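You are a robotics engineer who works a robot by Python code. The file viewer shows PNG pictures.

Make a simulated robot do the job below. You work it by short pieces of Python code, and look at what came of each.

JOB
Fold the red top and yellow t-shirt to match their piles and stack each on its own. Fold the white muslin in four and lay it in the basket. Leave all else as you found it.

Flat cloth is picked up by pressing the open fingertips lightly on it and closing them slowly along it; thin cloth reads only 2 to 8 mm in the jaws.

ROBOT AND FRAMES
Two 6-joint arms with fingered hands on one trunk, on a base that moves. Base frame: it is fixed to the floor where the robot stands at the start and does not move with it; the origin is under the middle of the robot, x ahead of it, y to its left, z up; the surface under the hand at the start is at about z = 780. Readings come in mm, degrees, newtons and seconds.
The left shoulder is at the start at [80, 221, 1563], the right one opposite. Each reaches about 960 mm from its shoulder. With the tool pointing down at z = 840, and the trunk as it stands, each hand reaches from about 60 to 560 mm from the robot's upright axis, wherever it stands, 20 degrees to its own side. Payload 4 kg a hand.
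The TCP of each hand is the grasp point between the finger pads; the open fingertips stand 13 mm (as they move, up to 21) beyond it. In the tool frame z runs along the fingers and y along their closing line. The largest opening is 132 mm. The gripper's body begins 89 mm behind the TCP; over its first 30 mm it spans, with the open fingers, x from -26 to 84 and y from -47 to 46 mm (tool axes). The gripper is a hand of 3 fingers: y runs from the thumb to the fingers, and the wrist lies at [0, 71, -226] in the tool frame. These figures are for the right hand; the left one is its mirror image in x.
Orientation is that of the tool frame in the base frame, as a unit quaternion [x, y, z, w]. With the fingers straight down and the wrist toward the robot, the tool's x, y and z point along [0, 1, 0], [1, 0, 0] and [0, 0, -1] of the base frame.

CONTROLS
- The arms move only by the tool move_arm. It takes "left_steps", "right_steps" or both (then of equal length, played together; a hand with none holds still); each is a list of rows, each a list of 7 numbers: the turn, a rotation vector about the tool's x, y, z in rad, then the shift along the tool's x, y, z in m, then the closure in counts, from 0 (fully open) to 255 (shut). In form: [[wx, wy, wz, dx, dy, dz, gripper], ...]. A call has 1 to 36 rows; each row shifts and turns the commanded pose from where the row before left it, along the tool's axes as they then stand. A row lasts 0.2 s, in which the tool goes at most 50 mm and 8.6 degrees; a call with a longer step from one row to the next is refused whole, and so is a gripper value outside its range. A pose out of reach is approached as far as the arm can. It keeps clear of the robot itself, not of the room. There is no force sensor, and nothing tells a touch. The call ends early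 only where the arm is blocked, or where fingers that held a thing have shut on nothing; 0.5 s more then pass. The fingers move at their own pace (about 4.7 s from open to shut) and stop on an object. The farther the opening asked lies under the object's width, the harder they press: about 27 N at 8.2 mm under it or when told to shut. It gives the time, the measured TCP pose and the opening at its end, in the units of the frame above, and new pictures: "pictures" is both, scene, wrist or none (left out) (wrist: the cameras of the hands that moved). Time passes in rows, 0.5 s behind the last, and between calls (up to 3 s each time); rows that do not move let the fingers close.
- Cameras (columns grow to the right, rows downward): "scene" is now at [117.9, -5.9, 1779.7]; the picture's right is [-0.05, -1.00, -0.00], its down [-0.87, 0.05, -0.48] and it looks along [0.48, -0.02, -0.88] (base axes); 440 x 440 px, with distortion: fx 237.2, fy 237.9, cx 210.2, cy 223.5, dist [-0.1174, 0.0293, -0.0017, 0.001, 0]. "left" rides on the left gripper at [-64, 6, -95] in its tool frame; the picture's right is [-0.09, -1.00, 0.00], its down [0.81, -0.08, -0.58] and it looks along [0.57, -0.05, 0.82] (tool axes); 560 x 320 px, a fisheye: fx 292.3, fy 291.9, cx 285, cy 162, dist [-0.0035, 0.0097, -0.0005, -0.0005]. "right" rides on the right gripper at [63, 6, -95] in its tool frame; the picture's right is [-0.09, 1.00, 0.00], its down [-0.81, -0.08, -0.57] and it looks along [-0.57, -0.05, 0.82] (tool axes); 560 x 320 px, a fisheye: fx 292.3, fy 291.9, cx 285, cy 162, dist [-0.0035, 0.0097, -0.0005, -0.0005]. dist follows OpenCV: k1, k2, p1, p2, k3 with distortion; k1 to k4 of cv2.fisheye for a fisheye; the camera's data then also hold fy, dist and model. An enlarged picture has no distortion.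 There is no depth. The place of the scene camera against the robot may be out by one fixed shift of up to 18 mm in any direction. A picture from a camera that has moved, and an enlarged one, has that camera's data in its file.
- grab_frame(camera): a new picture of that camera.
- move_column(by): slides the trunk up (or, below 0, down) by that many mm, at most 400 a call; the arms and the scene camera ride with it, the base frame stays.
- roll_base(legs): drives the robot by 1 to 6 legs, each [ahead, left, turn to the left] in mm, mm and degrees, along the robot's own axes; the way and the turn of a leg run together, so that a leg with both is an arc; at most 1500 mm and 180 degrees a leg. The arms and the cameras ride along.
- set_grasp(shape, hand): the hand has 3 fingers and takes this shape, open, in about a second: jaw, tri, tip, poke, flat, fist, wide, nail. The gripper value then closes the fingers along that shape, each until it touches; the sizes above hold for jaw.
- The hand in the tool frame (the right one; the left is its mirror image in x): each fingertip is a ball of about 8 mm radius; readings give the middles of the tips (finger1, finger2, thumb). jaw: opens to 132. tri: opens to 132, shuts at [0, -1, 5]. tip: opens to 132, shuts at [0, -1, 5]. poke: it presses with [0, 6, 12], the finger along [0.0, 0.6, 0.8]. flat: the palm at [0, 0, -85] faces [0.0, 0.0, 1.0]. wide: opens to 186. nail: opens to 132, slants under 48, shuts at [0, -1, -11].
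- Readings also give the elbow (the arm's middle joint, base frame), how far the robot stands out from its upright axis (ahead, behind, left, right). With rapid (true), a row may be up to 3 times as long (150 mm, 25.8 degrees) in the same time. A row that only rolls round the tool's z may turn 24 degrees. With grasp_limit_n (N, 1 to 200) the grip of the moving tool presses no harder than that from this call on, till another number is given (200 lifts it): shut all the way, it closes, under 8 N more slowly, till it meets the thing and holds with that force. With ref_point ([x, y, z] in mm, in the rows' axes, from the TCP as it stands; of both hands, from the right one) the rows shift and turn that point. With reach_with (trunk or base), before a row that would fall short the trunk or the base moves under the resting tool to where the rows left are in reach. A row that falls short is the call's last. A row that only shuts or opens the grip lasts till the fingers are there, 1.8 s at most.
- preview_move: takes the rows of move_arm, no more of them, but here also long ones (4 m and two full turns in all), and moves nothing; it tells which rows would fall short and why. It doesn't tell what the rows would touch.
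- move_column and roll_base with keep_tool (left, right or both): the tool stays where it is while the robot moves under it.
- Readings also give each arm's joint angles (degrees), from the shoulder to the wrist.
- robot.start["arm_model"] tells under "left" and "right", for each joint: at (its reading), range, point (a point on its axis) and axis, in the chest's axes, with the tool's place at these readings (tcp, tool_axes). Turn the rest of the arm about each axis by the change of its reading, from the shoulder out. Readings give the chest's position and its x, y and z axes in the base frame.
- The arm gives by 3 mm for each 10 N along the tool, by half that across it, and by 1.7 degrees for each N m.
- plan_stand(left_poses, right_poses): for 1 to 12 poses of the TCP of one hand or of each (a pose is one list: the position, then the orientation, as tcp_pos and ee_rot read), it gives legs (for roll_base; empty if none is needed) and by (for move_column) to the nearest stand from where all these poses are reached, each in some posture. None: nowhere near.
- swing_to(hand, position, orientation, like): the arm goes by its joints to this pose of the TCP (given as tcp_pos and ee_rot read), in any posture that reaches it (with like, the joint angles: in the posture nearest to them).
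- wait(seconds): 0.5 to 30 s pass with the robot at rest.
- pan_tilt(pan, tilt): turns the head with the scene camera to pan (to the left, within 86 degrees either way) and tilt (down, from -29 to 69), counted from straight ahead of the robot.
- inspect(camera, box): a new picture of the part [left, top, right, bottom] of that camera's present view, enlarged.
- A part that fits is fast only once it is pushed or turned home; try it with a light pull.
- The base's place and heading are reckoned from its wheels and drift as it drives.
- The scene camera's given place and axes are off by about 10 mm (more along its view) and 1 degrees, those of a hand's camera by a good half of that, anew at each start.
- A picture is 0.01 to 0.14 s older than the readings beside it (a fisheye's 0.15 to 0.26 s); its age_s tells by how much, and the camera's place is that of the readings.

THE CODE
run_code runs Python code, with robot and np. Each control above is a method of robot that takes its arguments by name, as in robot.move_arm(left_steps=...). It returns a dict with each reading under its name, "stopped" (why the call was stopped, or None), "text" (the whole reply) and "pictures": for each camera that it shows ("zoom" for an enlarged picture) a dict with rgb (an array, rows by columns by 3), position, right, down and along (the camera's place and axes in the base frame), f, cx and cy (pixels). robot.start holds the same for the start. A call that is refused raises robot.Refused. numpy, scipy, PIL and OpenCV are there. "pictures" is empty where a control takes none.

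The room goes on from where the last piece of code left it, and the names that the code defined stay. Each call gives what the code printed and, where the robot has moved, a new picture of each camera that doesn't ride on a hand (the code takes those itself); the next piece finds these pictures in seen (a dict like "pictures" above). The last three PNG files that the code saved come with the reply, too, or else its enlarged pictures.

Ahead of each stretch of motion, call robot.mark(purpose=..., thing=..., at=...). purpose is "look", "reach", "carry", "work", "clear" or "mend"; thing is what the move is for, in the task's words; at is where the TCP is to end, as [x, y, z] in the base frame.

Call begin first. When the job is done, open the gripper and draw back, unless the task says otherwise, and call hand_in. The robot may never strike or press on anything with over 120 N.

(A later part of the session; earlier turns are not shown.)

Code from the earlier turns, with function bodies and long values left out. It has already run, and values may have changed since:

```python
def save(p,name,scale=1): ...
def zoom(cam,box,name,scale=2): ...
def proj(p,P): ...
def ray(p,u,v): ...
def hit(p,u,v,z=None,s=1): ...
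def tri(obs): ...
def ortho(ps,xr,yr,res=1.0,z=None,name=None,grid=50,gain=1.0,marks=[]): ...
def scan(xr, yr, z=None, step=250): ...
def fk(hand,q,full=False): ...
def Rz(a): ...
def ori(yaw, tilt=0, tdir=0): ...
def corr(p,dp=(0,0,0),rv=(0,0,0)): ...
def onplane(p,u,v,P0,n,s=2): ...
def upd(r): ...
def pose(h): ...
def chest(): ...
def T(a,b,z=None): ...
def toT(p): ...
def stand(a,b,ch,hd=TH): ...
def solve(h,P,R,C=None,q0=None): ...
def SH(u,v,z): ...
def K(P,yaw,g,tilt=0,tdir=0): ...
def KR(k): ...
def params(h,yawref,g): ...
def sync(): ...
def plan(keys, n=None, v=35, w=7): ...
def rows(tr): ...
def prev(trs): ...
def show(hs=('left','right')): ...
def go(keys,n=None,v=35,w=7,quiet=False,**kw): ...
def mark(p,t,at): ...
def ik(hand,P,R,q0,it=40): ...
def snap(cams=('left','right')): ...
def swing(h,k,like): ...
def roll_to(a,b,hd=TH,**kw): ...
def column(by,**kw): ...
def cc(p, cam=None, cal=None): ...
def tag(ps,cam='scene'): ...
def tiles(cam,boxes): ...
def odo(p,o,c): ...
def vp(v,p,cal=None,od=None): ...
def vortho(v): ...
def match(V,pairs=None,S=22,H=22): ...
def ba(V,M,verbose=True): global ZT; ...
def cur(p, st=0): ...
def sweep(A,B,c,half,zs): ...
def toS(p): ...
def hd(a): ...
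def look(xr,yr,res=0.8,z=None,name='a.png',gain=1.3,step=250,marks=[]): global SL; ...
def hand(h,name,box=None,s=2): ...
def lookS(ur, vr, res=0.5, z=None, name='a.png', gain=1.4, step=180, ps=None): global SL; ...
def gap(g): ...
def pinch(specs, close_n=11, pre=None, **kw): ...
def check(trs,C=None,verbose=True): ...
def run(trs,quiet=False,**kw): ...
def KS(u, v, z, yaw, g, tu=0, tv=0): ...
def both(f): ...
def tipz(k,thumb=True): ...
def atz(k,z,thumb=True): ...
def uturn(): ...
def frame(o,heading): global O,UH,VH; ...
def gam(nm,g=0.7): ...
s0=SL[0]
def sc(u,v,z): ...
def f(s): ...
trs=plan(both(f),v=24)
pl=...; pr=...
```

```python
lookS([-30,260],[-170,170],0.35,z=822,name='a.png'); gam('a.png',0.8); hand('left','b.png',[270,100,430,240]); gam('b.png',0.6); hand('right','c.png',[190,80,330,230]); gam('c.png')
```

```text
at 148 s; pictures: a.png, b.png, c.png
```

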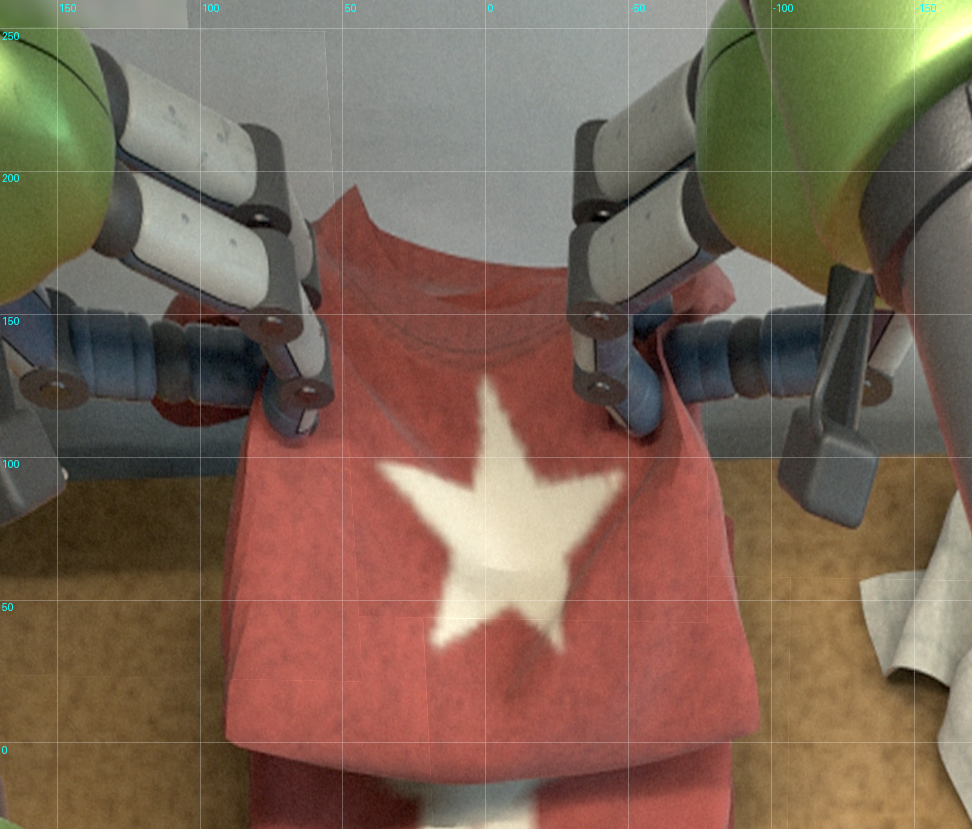

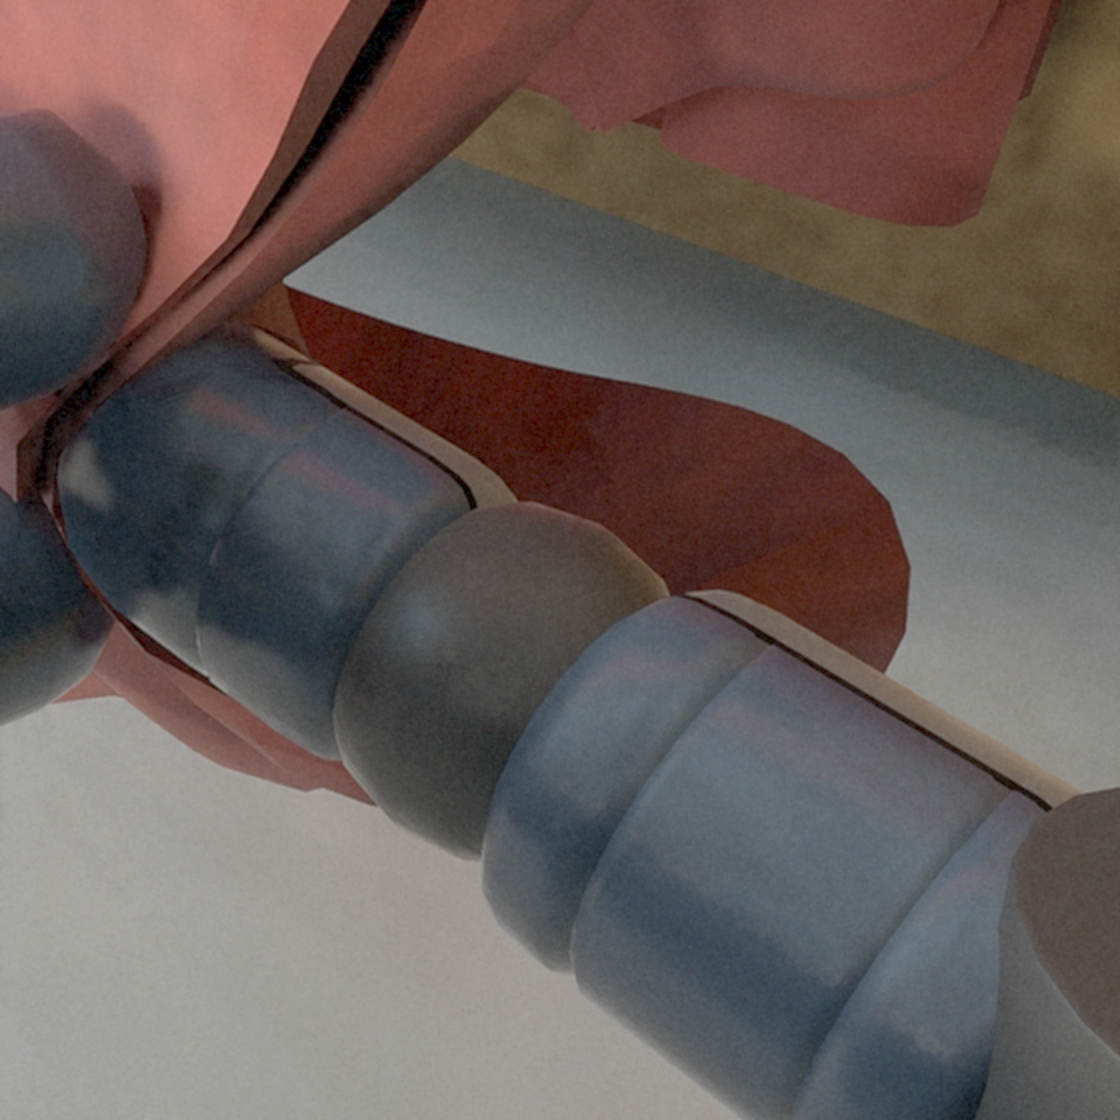

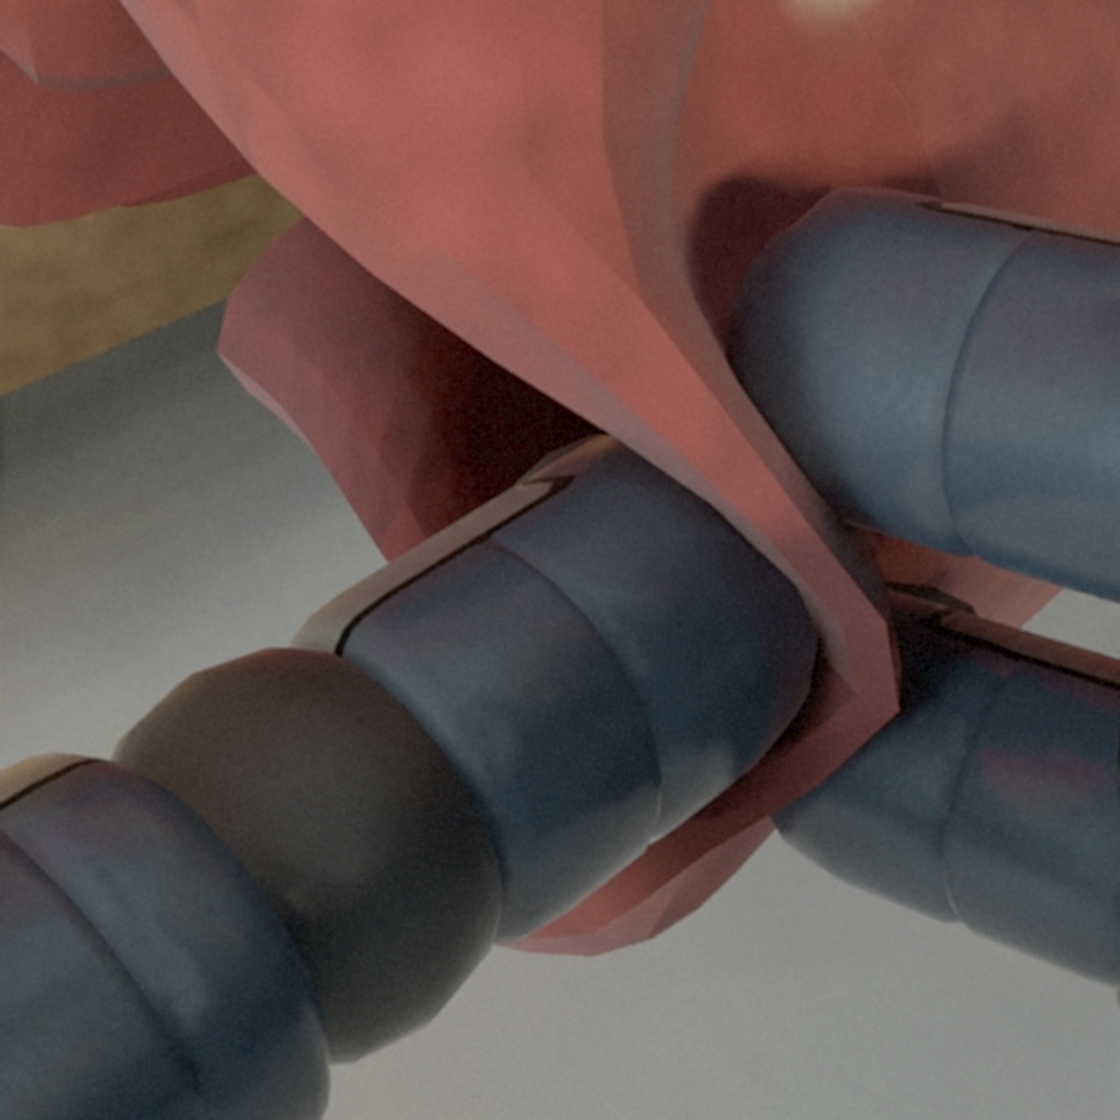

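```python
def f(s): return [KS(28,-10+62*s,905,-90*s,255,14,-30*s),KS(20,-3+62*s,868,-90*s,255,9,-29*s),atz(KS(14,2+61*s,840,-90*s,255,4,-27*s),825)]
trs=plan(both(f),v=12)
if check(trs):
    mark('carry','red top',SH(14,63,840)); run(trs)
    lookS([-130,170],[-150,150],0.35,z=835,name='a.png'); pr=hand('right','b.png'); gam('b.png'); pl=hand('left','c.png'); gam('c.png')
```

```text
left 10 rows; min [ -1.  30.  58. -13. -96. -89.] max [ -1.  35.  81. -10. -89. -87.] maxstep 3.0 bad []
right 10 rows; min [-21.  36.  40. -15. -97. -66.] max [-20.  45.  71. -13. -87. -65.] maxstep 5.0 bad []
left pos [979.4, 374.2, 848.1] cmd [977.2 375.5 840.4 -99.   -0.3 -27.3 255. ] w 8.2 tips [[-12.0, 8.3, 3.9], [11.3, 7.2, 2.0], [0.1, -4.1, 0.1]] q [-0.9, 34.6, 0.0, 59.7, -12.8, -90.1, -89.2]
right pos [961.0, 253.3, 846.9] cmd [958.1 255.  840.4  81.    8.2  26.  255. ] w 10.4 tips [[11.3, 9.5, 2.9], [-12.0, 6.9, 1.7], [0.2, -4.6, 0.0]] q [-21.4, 44.4, 0.0, 41.9, -13.4, -87.7, -65.4]
base [276.7, 301.5, -7.9] chest [277.5, 299.4, 1380.6] t 151.0
at 154 s; pictures: scene, a.png, b.png, c.png
```

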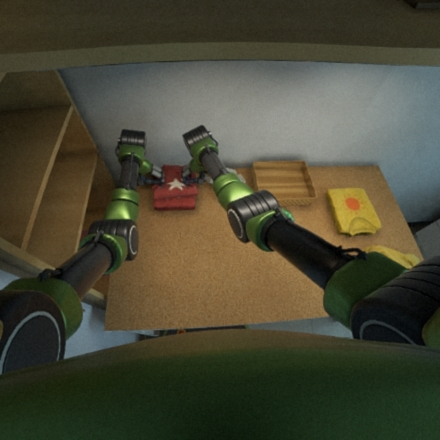

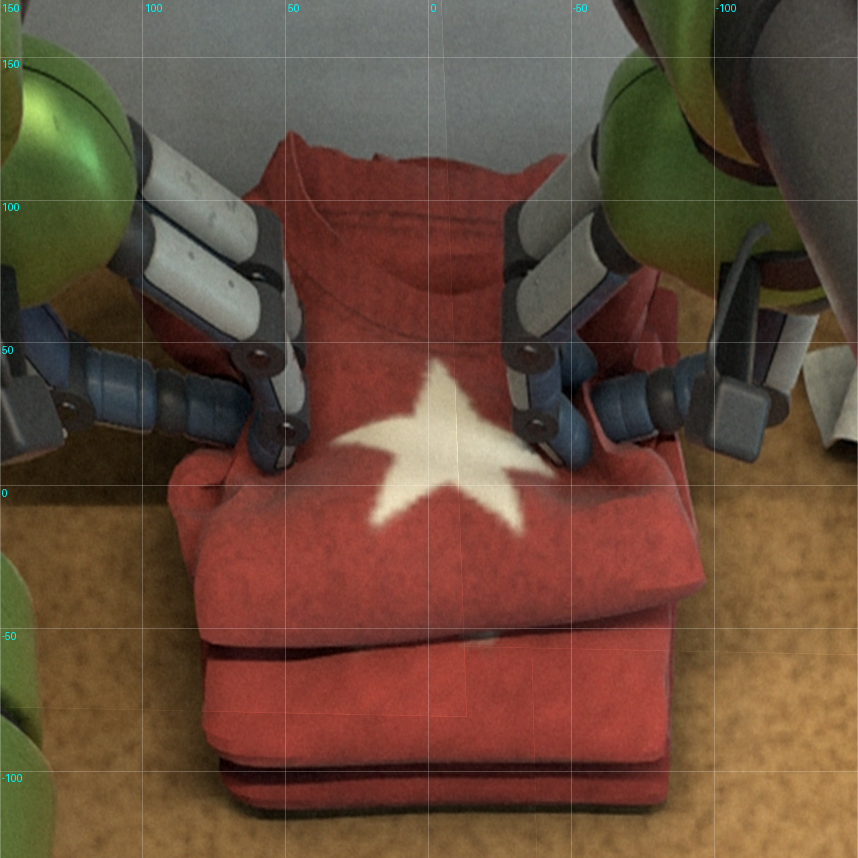

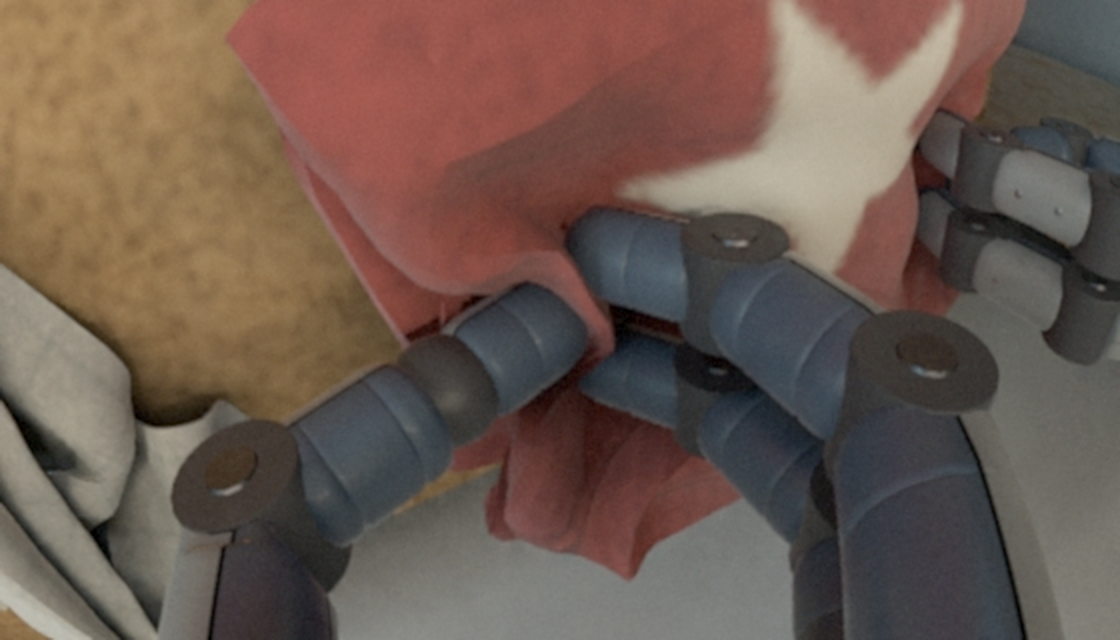

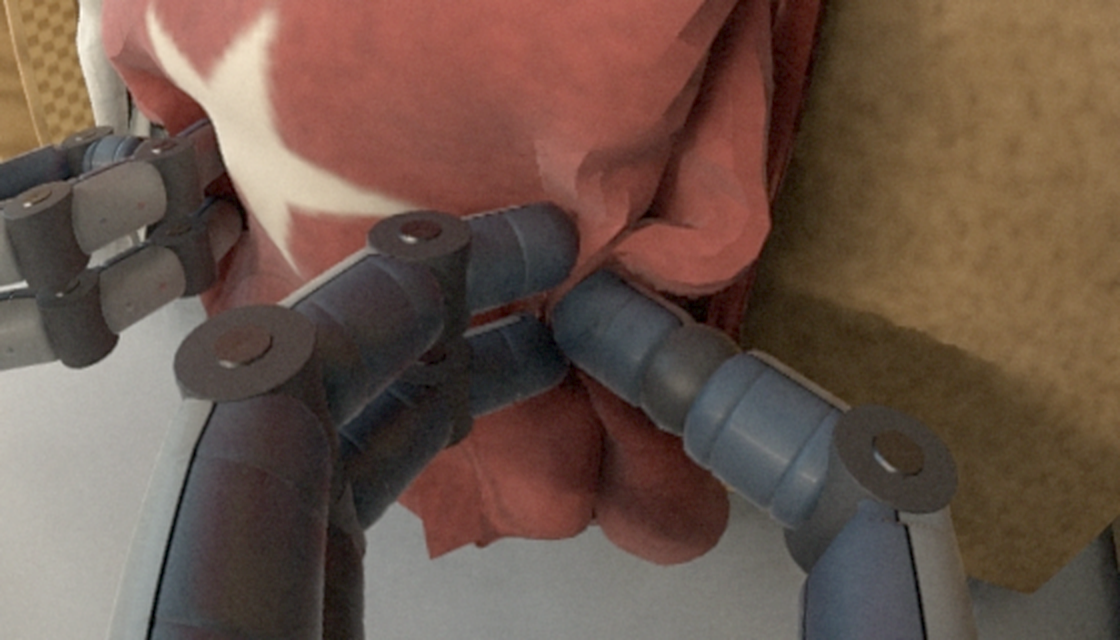

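```python
def f(s): return [KS(14,2+61*s,851,-90*s,255,4,-27*s),KS(14,2+70*s,854,-90*s,190,4,-27*s),KS(8,2+92*s,895,-90*s,180,10,-27*s)]
trs=plan(both(f),n=[2,6,3])
if check(trs):
    mark('clear','red top',SH(8,94,895)); run(trs)
    lookS([-130,170],[-150,150],0.35,z=845,name='a.png'); pr=hand('right','b.png'); gam('b.png'); pl=hand('left','c.png'); gam('c.png')
```

```text
left 11 rows; min [ -1.  30.  56. -13. -94. -92.] max [  2.  35.  74. -13. -89. -89.] maxstep 7.0 bad []
right 11 rows; min [-21.  36.  38. -16. -97. -68.] max [-20.  46.  65. -13. -86. -65.] maxstep 9.0 bad []
left pos [976.7, 407.6, 894.4] cmd [976.1 407.1 895.  -99.    5.7 -28.2 180. ] w 39.0 tips [[-11.8, 27.7, 5.5], [12.5, 26.8, 4.7], [0.5, -28.2, 4.2]] q [2.2, 29.4, 0.0, 76.0, -12.5, -95.6, -92.3]
right pos [948.3, 225.0, 894.7] cmd [947.3 225.4 895.   81.   14.1  25.1 180. ] w 38.6 tips [[11.7, 27.0, 5.0], [-11.6, 27.3, 4.9], [0.4, -29.1, 3.8]] q [-20.0, 34.5, 0.0, 67.4, -15.7, -97.9, -68.3]
base [276.7, 301.5, -7.9] chest [281.2, 300.3, 1380.1] t 157.0
at 157 s; pictures: scene, a.png, b.png, c.png
```

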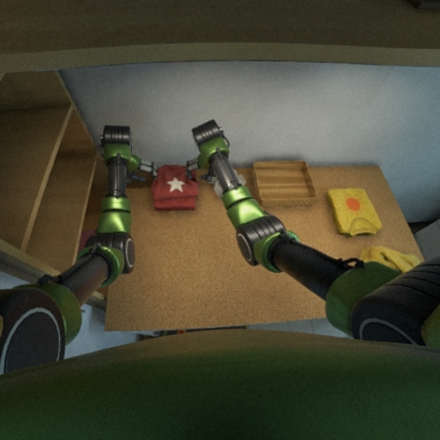

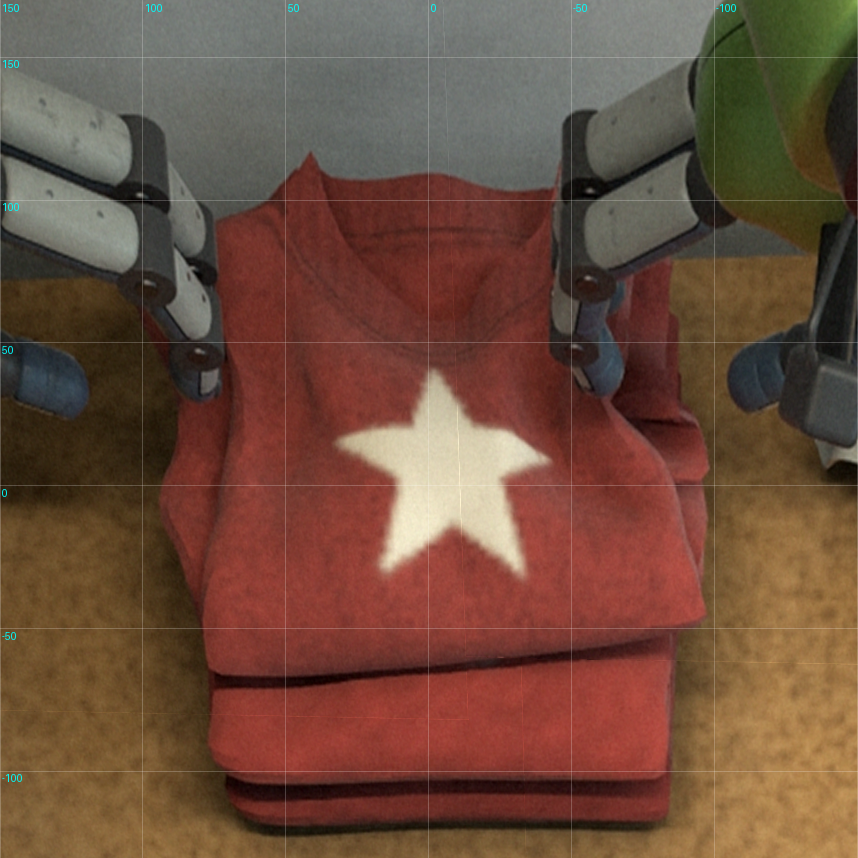

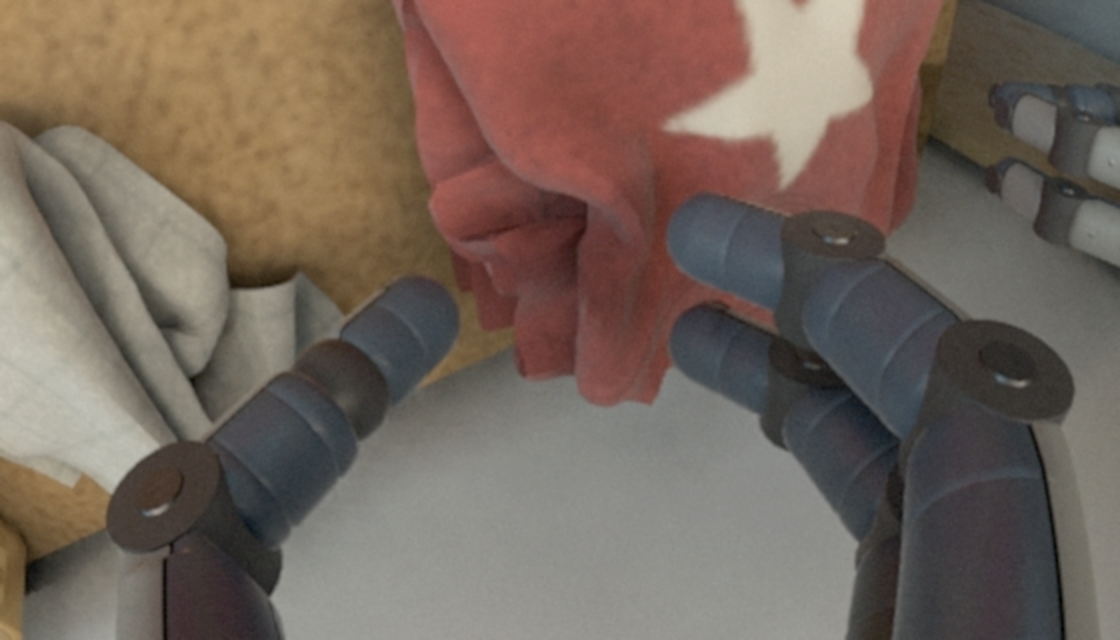

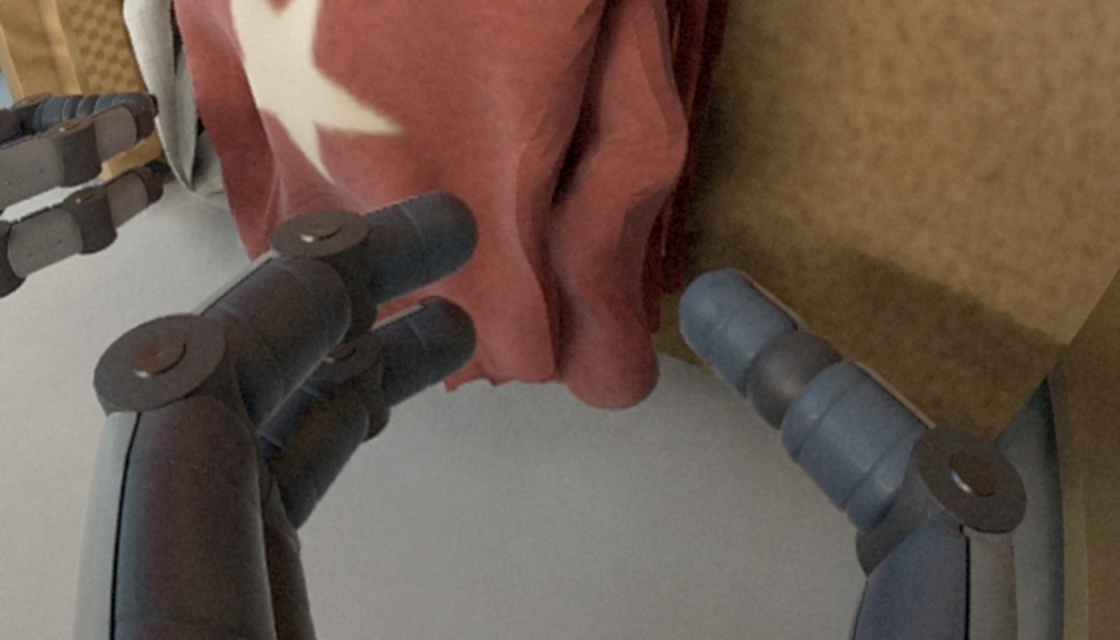

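```python
def f(s): return [KS(-25,80*s,925,-130*s,170,16,-18*s),KS(-62,50*s-2,895,-178*s,158,22,-7*s)]
trs=plan(both(f),v=25)
if check(trs):
    mark('mend','red top',SH(-62,50,895)); run(trs)
    lookS([-130,170],[-150,150],0.35,z=845,name='a.png'); pr=hand('right','b.png'); gam('b.png'); pl=hand('left','c.png'); gam('c.png')
```

```text
left 15 rows; min [  -6.    1.   75.  -16.  -95. -170.] max [  2.  30. 107.  -2. -46. -92.] maxstep 7.0 bad [(15, 0, 107, -46, -170)]
right 15 rows; min [ -34.   12.   66.  -36.  -97. -132.] max [-20.  35.  93. -16. -53. -68.] maxstep 5.0 bad []
at 157 s; pictures: none, as the robot has not moved
```

```python
YW={1:-170,-1:178}
def f(s): return [KS(-25,80*s,925,-128*s,170,16,-18*s),KS(-62,50*s-2,895,YW[s],158,22,-8*s)]
trs=plan(both(f),v=25)
if check(trs):
    mark('mend','red top',SH(-62,50,895)); run(trs)
    lookS([-130,170],[-150,150],0.35,z=845,name='a.png'); pr=hand('right','b.png'); gam('b.png'); pl=hand('left','c.png'); gam('c.png')
```

```text
left 14 rows; min [  -7.    1.   75.  -17.  -95. -158.] max [  2.  30. 107.  -9. -48. -92.] maxstep 5.0 bad []
right 14 rows; min [ -34.   12.   66.  -36.  -97. -132.] max [-20.  35.  94. -16. -53. -68.] maxstep 5.0 bad []
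left pos [900.3, 372.8, 894.5] cmd [ 899.8  372.6  895.  -179.    20.5  -11.3  158. ] w 49.6 tips [[-11.5, 31.4, 4.9], [12.2, 32.2, 5.2], [0.0, -34.9, 3.5]] q [-6.7, 0.8, 0.0, 107.6, -8.4, -47.6, -157.8]
right pos [884.9, 273.6, 895.0] cmd [884.1 273.8 895.  169.   23.    4.5 158. ] w 49.8 tips [[11.0, 32.8, 5.0], [-12.7, 32.0, 4.9], [0.4, -33.8, 4.5]] q [-34.2, 11.7, 0.0, 94.0, -35.1, -53.1, -131.5]
base [276.7, 301.5, -7.9] chest [278.9, 300.6, 1380.2] t 160.3
at 160 s; pictures: scene, a.png, b.png, c.png
```

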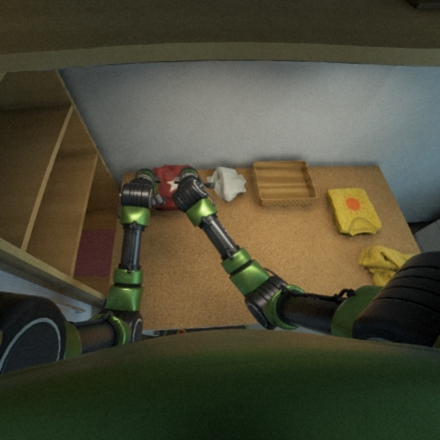

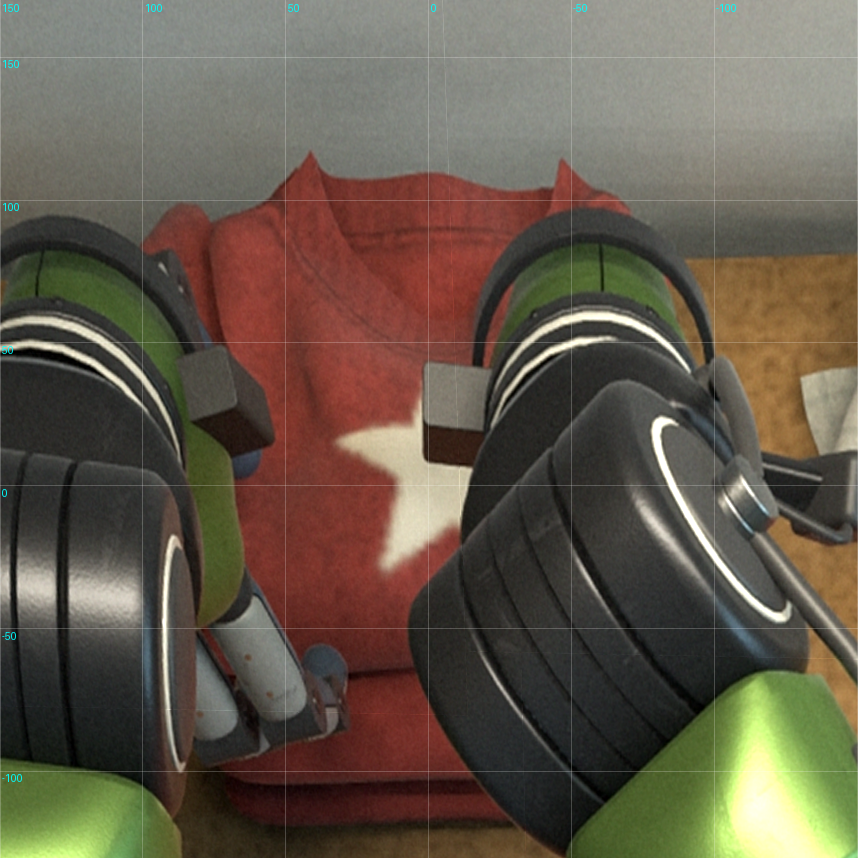

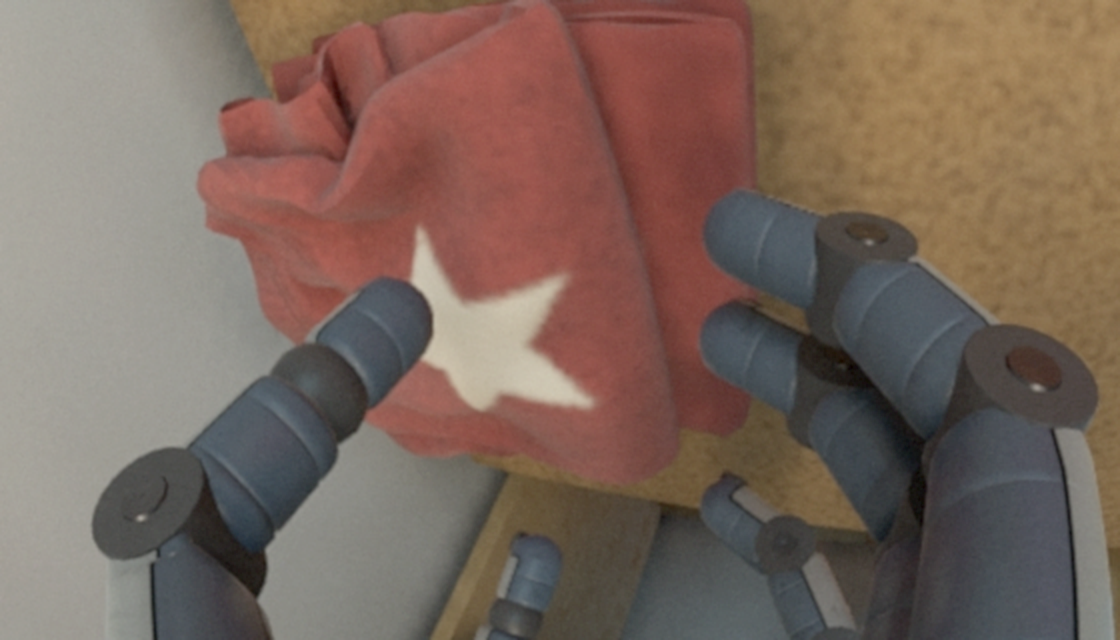

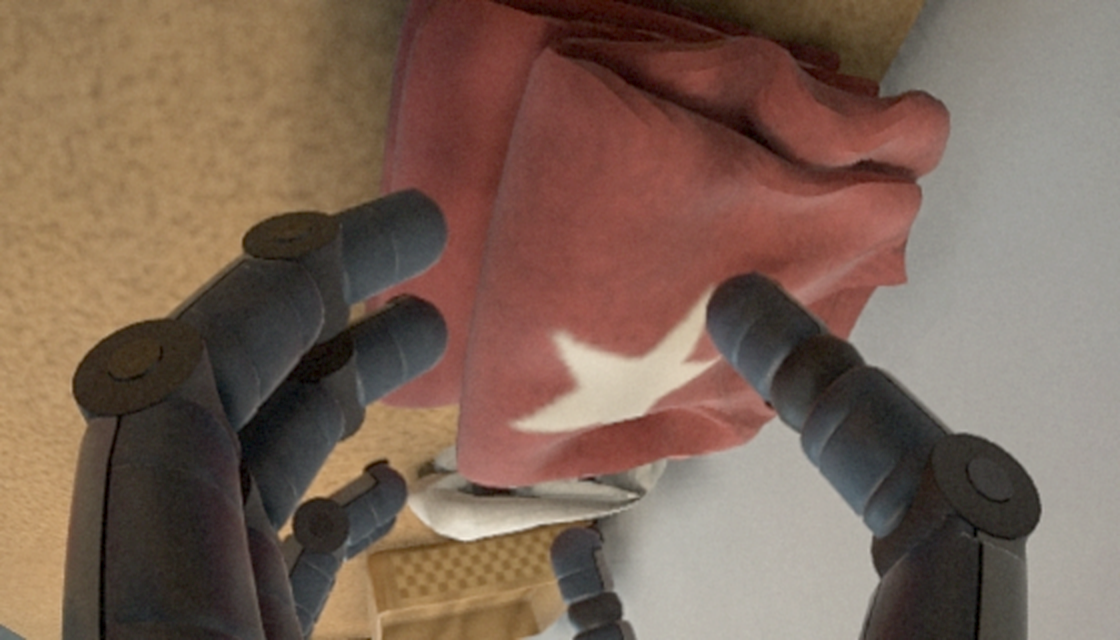

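```python
def t2(a,b,s=2):
    X,e=tri([(a[0],a[1]/s,a[2]/s),(b[0],b[1]/s,b[2]/s)]); return toS(X),X[2],e[0]
print('star LR',t2((pr,568,274),(pl,511,428)),'star LL',t2((pr,595,407),(pl,555,334)))
print('fold L corner',t2((pr,668,470),(pl,548,48)),'fold R corner',t2((pr,540,2),(pl,462,478)))
print('pile near L',t2((pr,740,432),(pl,415,5)),'pile near R',t2((pr,738,24),(pl,385,403)))
print('collar L tip',t2((pr,400,450),(pl,906,284)))
for z in(830,840,850): print(z,[toS(hit(pr,u,v,z=z,s=2)) for u,v in[(585,70),(630,220),(670,390)]],[toS(hit(pl,u,v,z=z,s=2)) for u,v in[(520,100),(483,250),(460,420)]])
```

```text
star LR (array([-47.5, -35.2]), np.float64(864.8), 0.5) star LL (array([-47.7,  13.1]), np.float64(867.4), 0.2)
fold L corner (array([-61.8,  80.5]), np.float64(843.9), 1.0) fold R corner (array([-48.7, -96.2]), np.float64(849.5), 2.3)
pile near L (array([-87.6,  79.6]), np.float64(820.5), 1.9) pile near R (array([-80.8, -80.8]), np.float64(817.7), 1.2)
collar L tip (array([40. , 54.8]), np.float64(885.2), 7.8)
830 [array([-45.1, -73. ]), array([-51.4, -27.3]), array([-59.1,  47. ])] [array([-60.1,  61.1]), array([-58.7,  11.1]), array([-50.1, -79.4])]
840 [array([-49.3, -76.6]), array([-55. , -34.4]), array([-62.2,  34.3])] [array([-64.1,  65.5]), array([-62.8,  19.2]), array([-54.9, -64.3])]
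850 [array([-53.4, -80.2]), array([-58.7, -41.6]), array([-65.3,  21.5])] [array([-68.2,  69.8]), array([-66.9,  27.4]), array([-59.7, -49.3])]
at 160 s; pictures: none, as the robot has not moved
```

```python
UE={1:-63,-1:-55}
def f(s):
    e=UE[s]; v=50*s-4
    return [atz(KS(e+12,v,850,YW[s],158,22,-7*s),829.5,False),atz(KS(e+14,v,850,YW[s],205,22,-7*s),829,False),atz(KS(e+15,v,850,YW[s],255,22,-7*s),829,False),atz(KS(e+15,v,850,YW[s],255,22,-7*s),829.5,False)]
mark('mend','red top',SH(-48,46,848))
go(both(f),n=[4,5,6,2])
hand('right','b.png'); gam('b.png'); hand('left','c.png'); gam('c.png')
```

```text
left pos [913.2, 367.7, 848.1] cmd [ 913.3  368.4  847.1 -179.    20.6  -10.4  255. ] w 15.0 tips [[-11.4, 10.3, 2.9], [11.8, 10.0, 3.0], [0.0, -10.6, 1.1]] q [-7.2, 2.1, 0.0, 98.4, -11.0, -40.0, -155.5]
right pos [905.4, 268.7, 847.7] cmd [905.5 268.4 846.6 169.   22.8   3.5 255. ] w 14.6 tips [[12.0, 8.9, 2.3], [-11.6, 10.2, 3.0], [0.2, -9.2, -0.6]] q [-32.8, 14.1, 0.0, 83.0, -38.7, -45.7, -126.8]
base [276.7, 301.5, -7.9] chest [277.9, 300.5, 1380.2] t 164.8
at 166 s; pictures: scene, b.png, c.png
```

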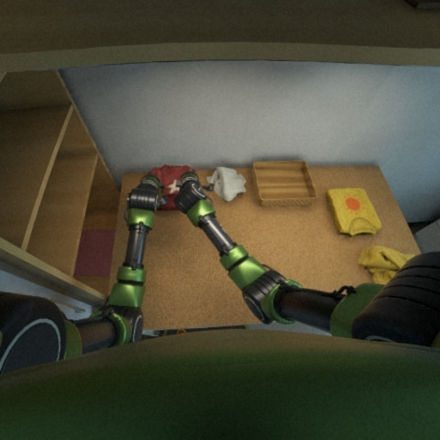

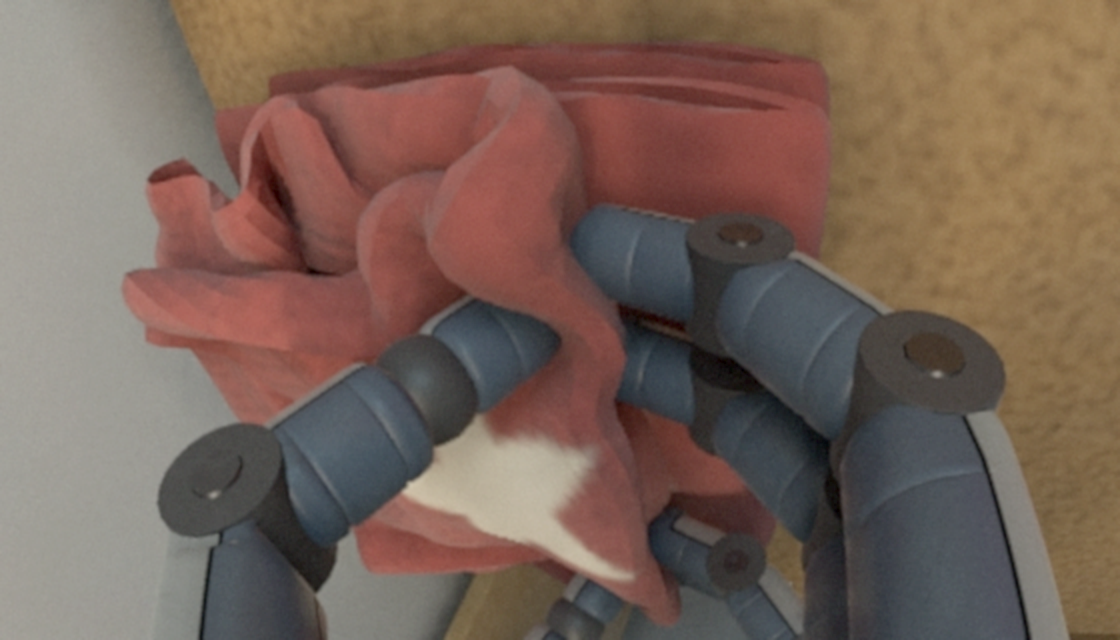

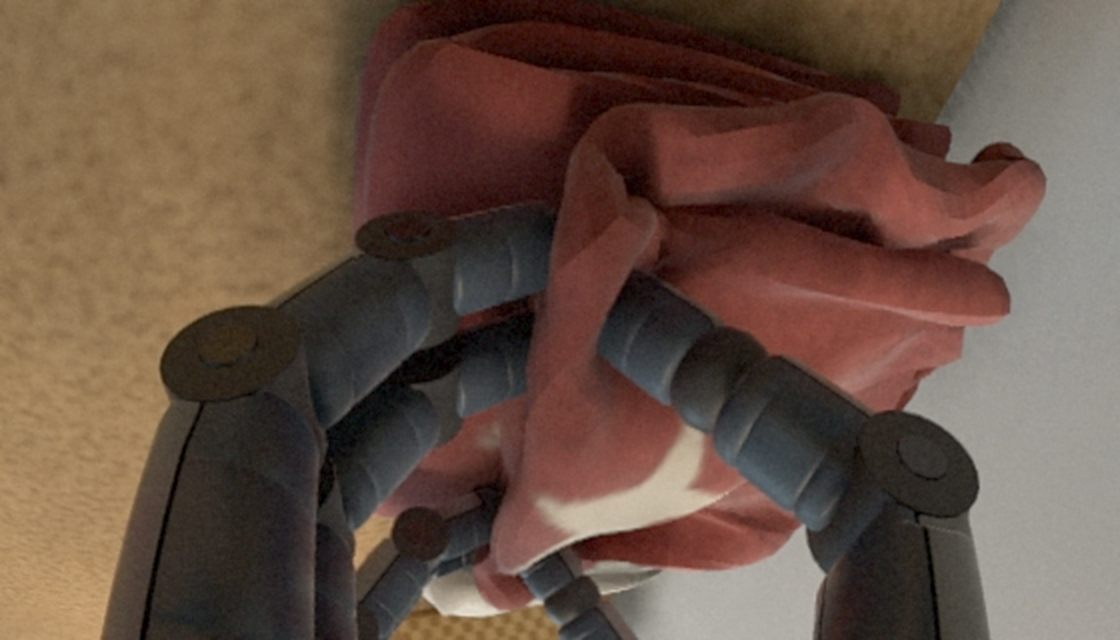

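```python
def f(s):
    v=51*s-2
    return [KS({1:-57,-1:-53}[s],v,860,YW[s],255,30,-7*s),KS(-73,v,860,YW[s],255,36,-7*s)]
mark('mend','red top',SH(-73,49,860))
go(both(f),n=[3,4])
hand('right','b.png'); gam('b.png'); hand('left','c.png'); gam('c.png'); lookS([-130,170],[-150,150],0.35,z=845,name='a.png')
```

```text
left pos [889.7, 374.9, 859.9] cmd [ 889.1  375.3  860.  -179.    34.5  -12.5  255. ] w 11.6 tips [[-12.3, 9.5, 3.6], [12.5, 10.1, 4.2], [0.0, -11.0, 2.7]] q [-8.2, -7.9, 0.0, 104.0, -24.5, -22.9, -141.9]
right pos [874.0, 275.1, 859.7] cmd [873.1 274.6 860.  169.   36.7   1.3 255. ] w 13.9 tips [[12.0, 8.9, 2.3], [-11.6, 10.2, 3.0], [0.7, -8.7, 1.6]] q [-38.8, 5.2, 0.0, 89.5, -62.9, -41.5, -105.9]
base [276.7, 301.5, -7.9] chest [278.7, 300.5, 1380.2] t 168.4
at 169 s; pictures: scene, b.png, c.png, a.png
```

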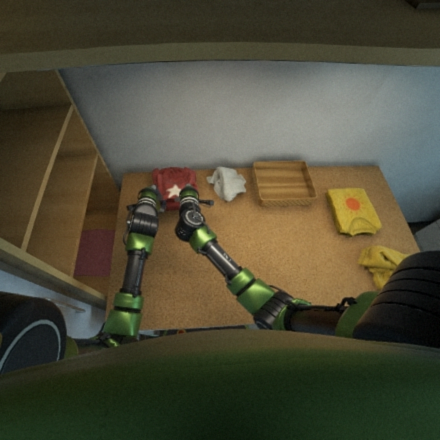

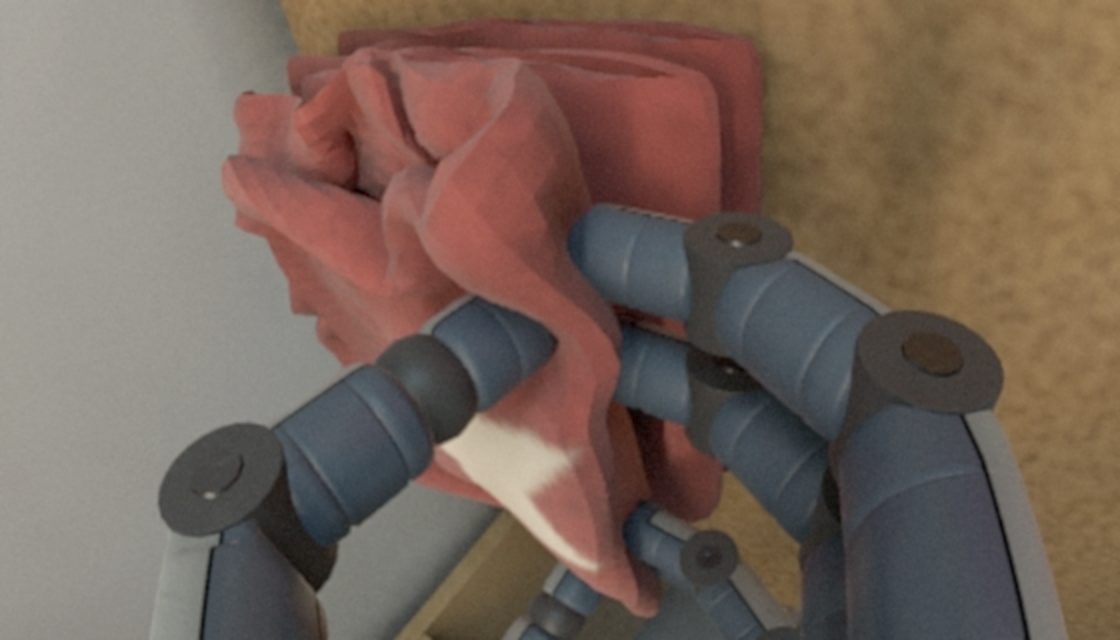

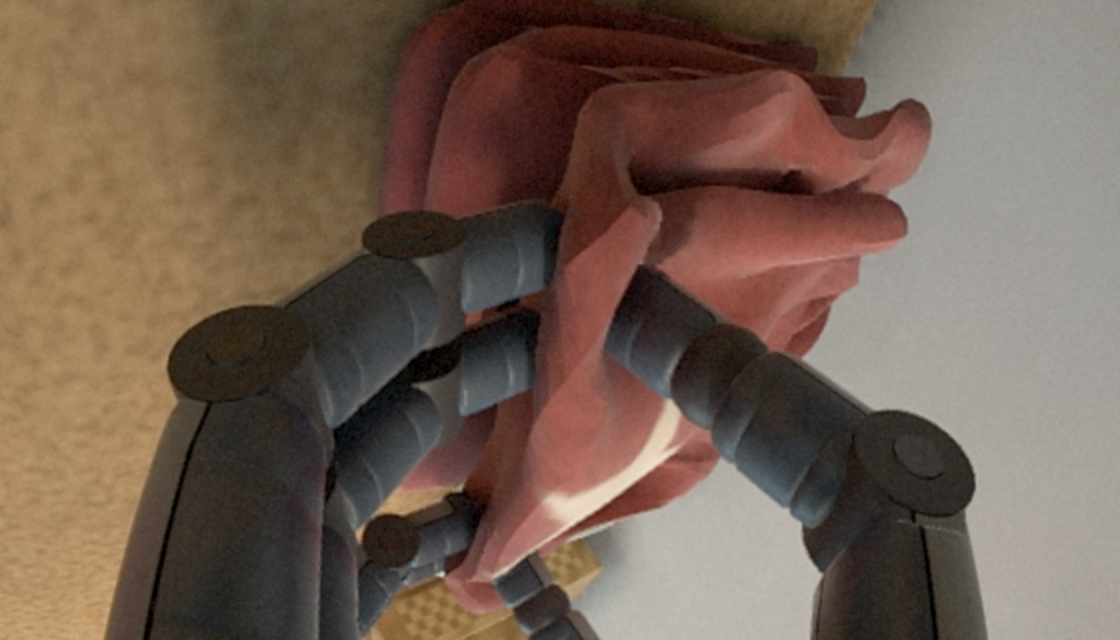

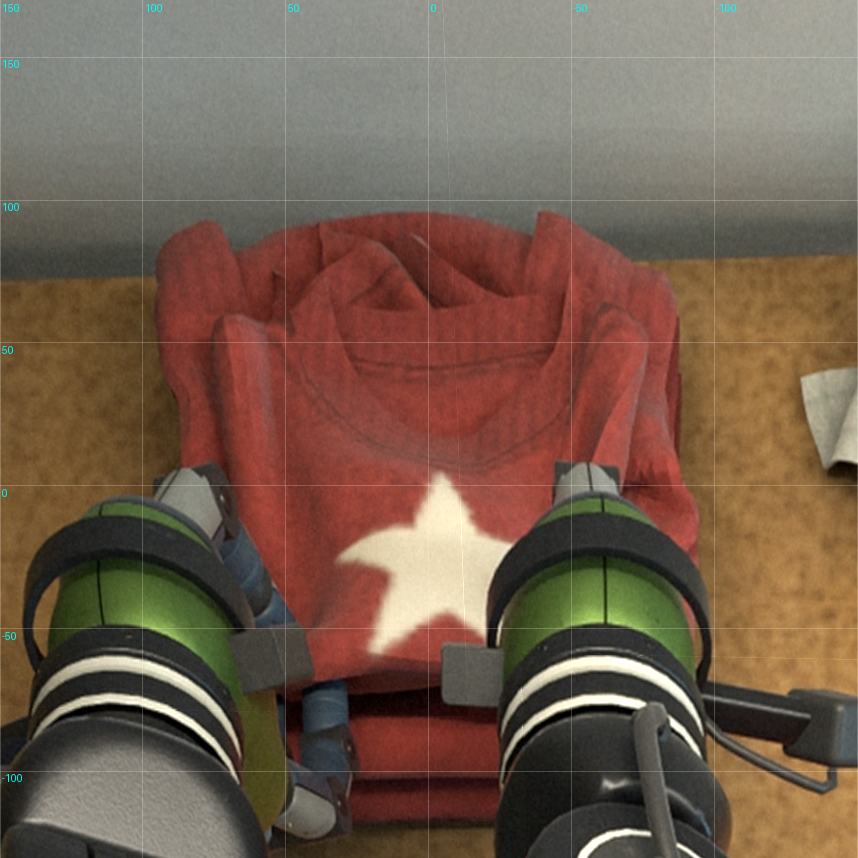

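```python
def f(s):
    v=52*s-2
    return [KS({1:-93,-1:-99}[s],v,864,YW[s],255,36,-7*s)]
mark('mend','red top',SH(-93,50,864))
go(both(f),n=[4])
hand('right','b.png'); gam('b.png'); hand('left','c.png'); gam('c.png'); lookS([-130,170],[-150,150],0.35,z=845,name='a.png')
```

```text
left pos [870.2, 378.7, 863.8] cmd [ 869.5  379.4  864.  -179.    34.5  -12.5  255. ] w 11.6 tips [[-12.3, 9.5, 3.6], [12.3, 11.1, 3.6], [0.0, -11.0, 2.7]] q [-8.5, -10.9, 0.0, 107.4, -24.7, -23.5, -141.7]
right pos [848.6, 277.7, 863.4] cmd [847.3 277.7 864.  169.   36.7   1.3 255. ] w 13.9 tips [[12.0, 8.9, 2.3], [-11.6, 10.2, 3.0], [0.7, -8.7, 1.6]] q [-41.0, 2.1, 0.0, 93.8, -63.0, -44.0, -106.0]
base [276.7, 301.5, -7.9] chest [278.4, 300.5, 1380.2] t 170.5
at 174 s; pictures: scene, b.png, c.png, a.png
```

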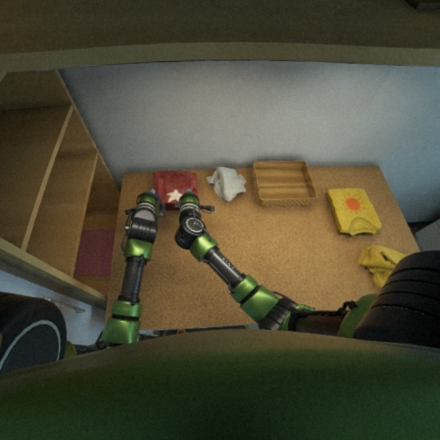

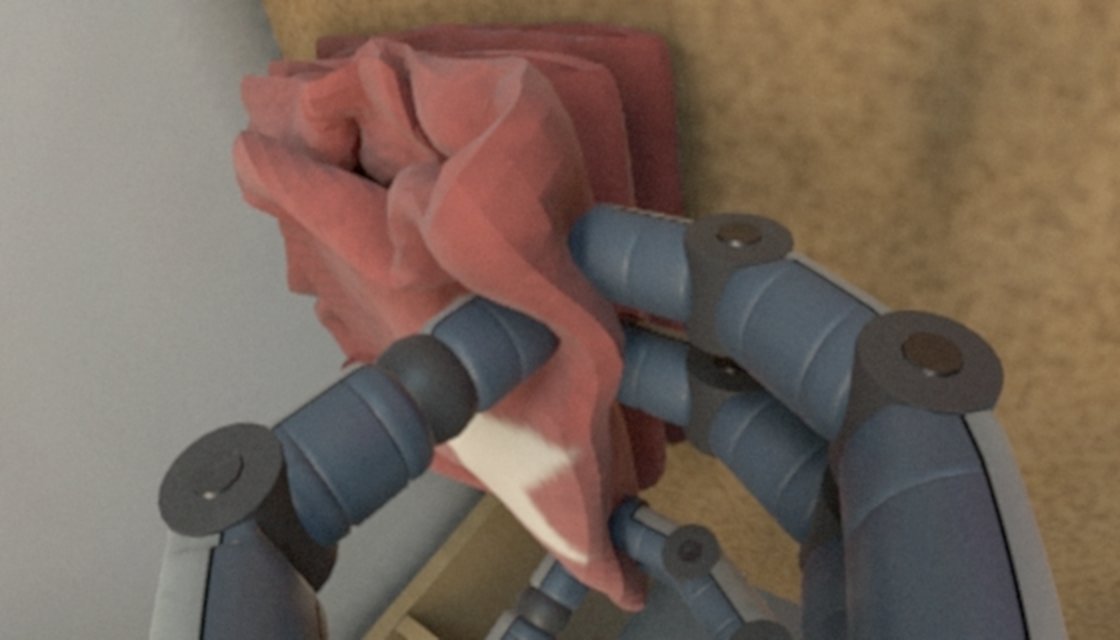

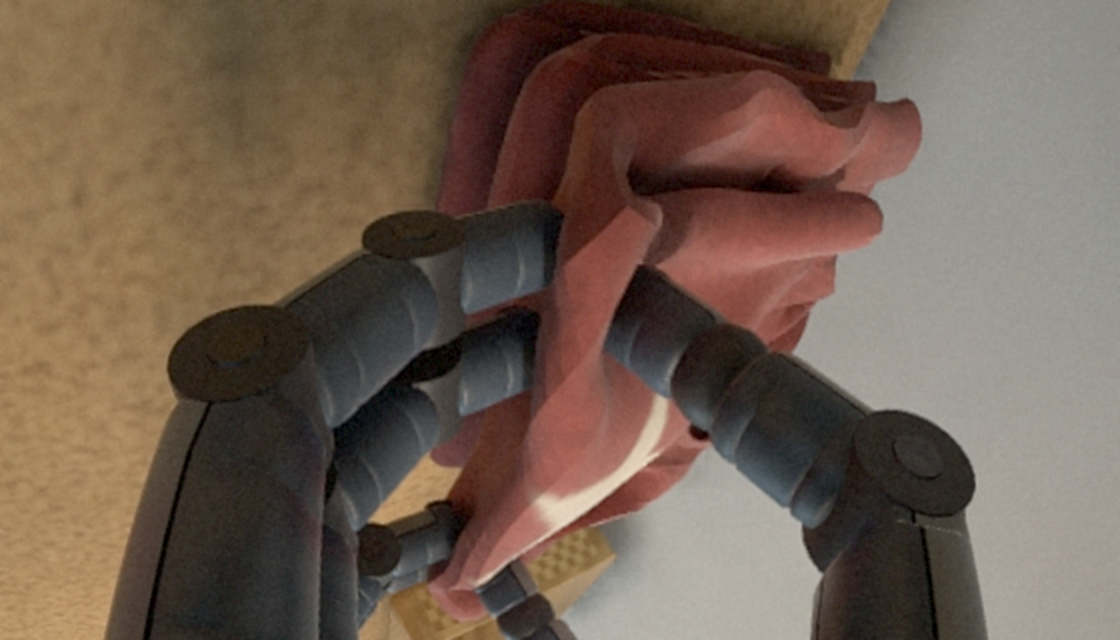

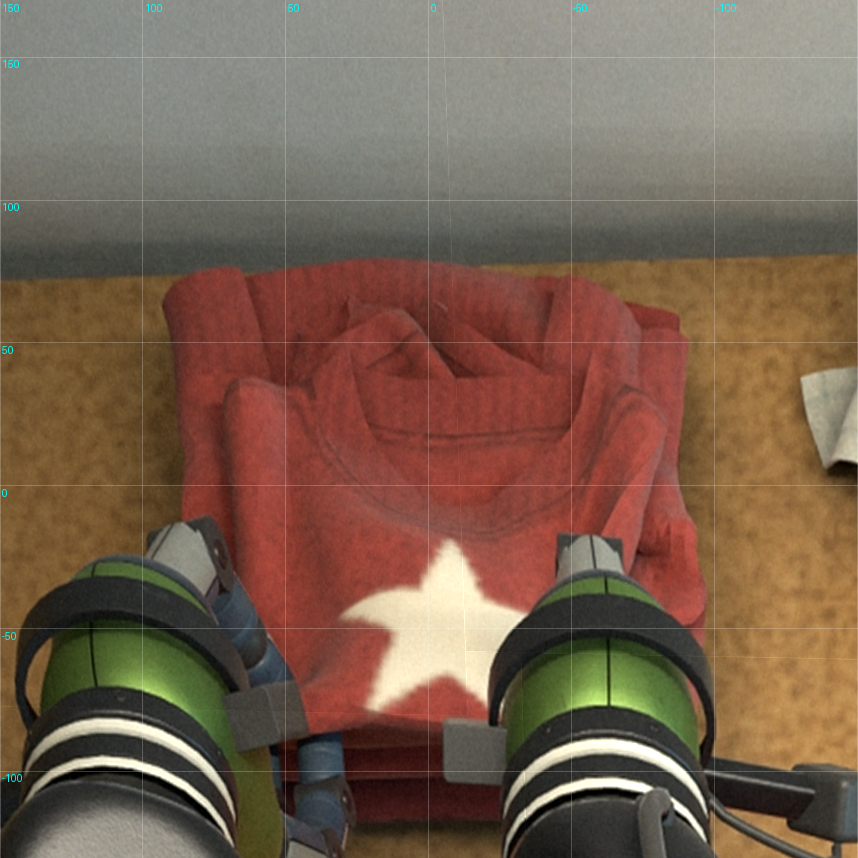

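```python
zr=hand('right','a.png',[105,5,285,150]); gam('a.png',0.8); zl=hand('left','b.png',[290,10,470,160]); gam('b.png',0.7)
```

```text
at 178 s; pictures: a.png, b.png
```

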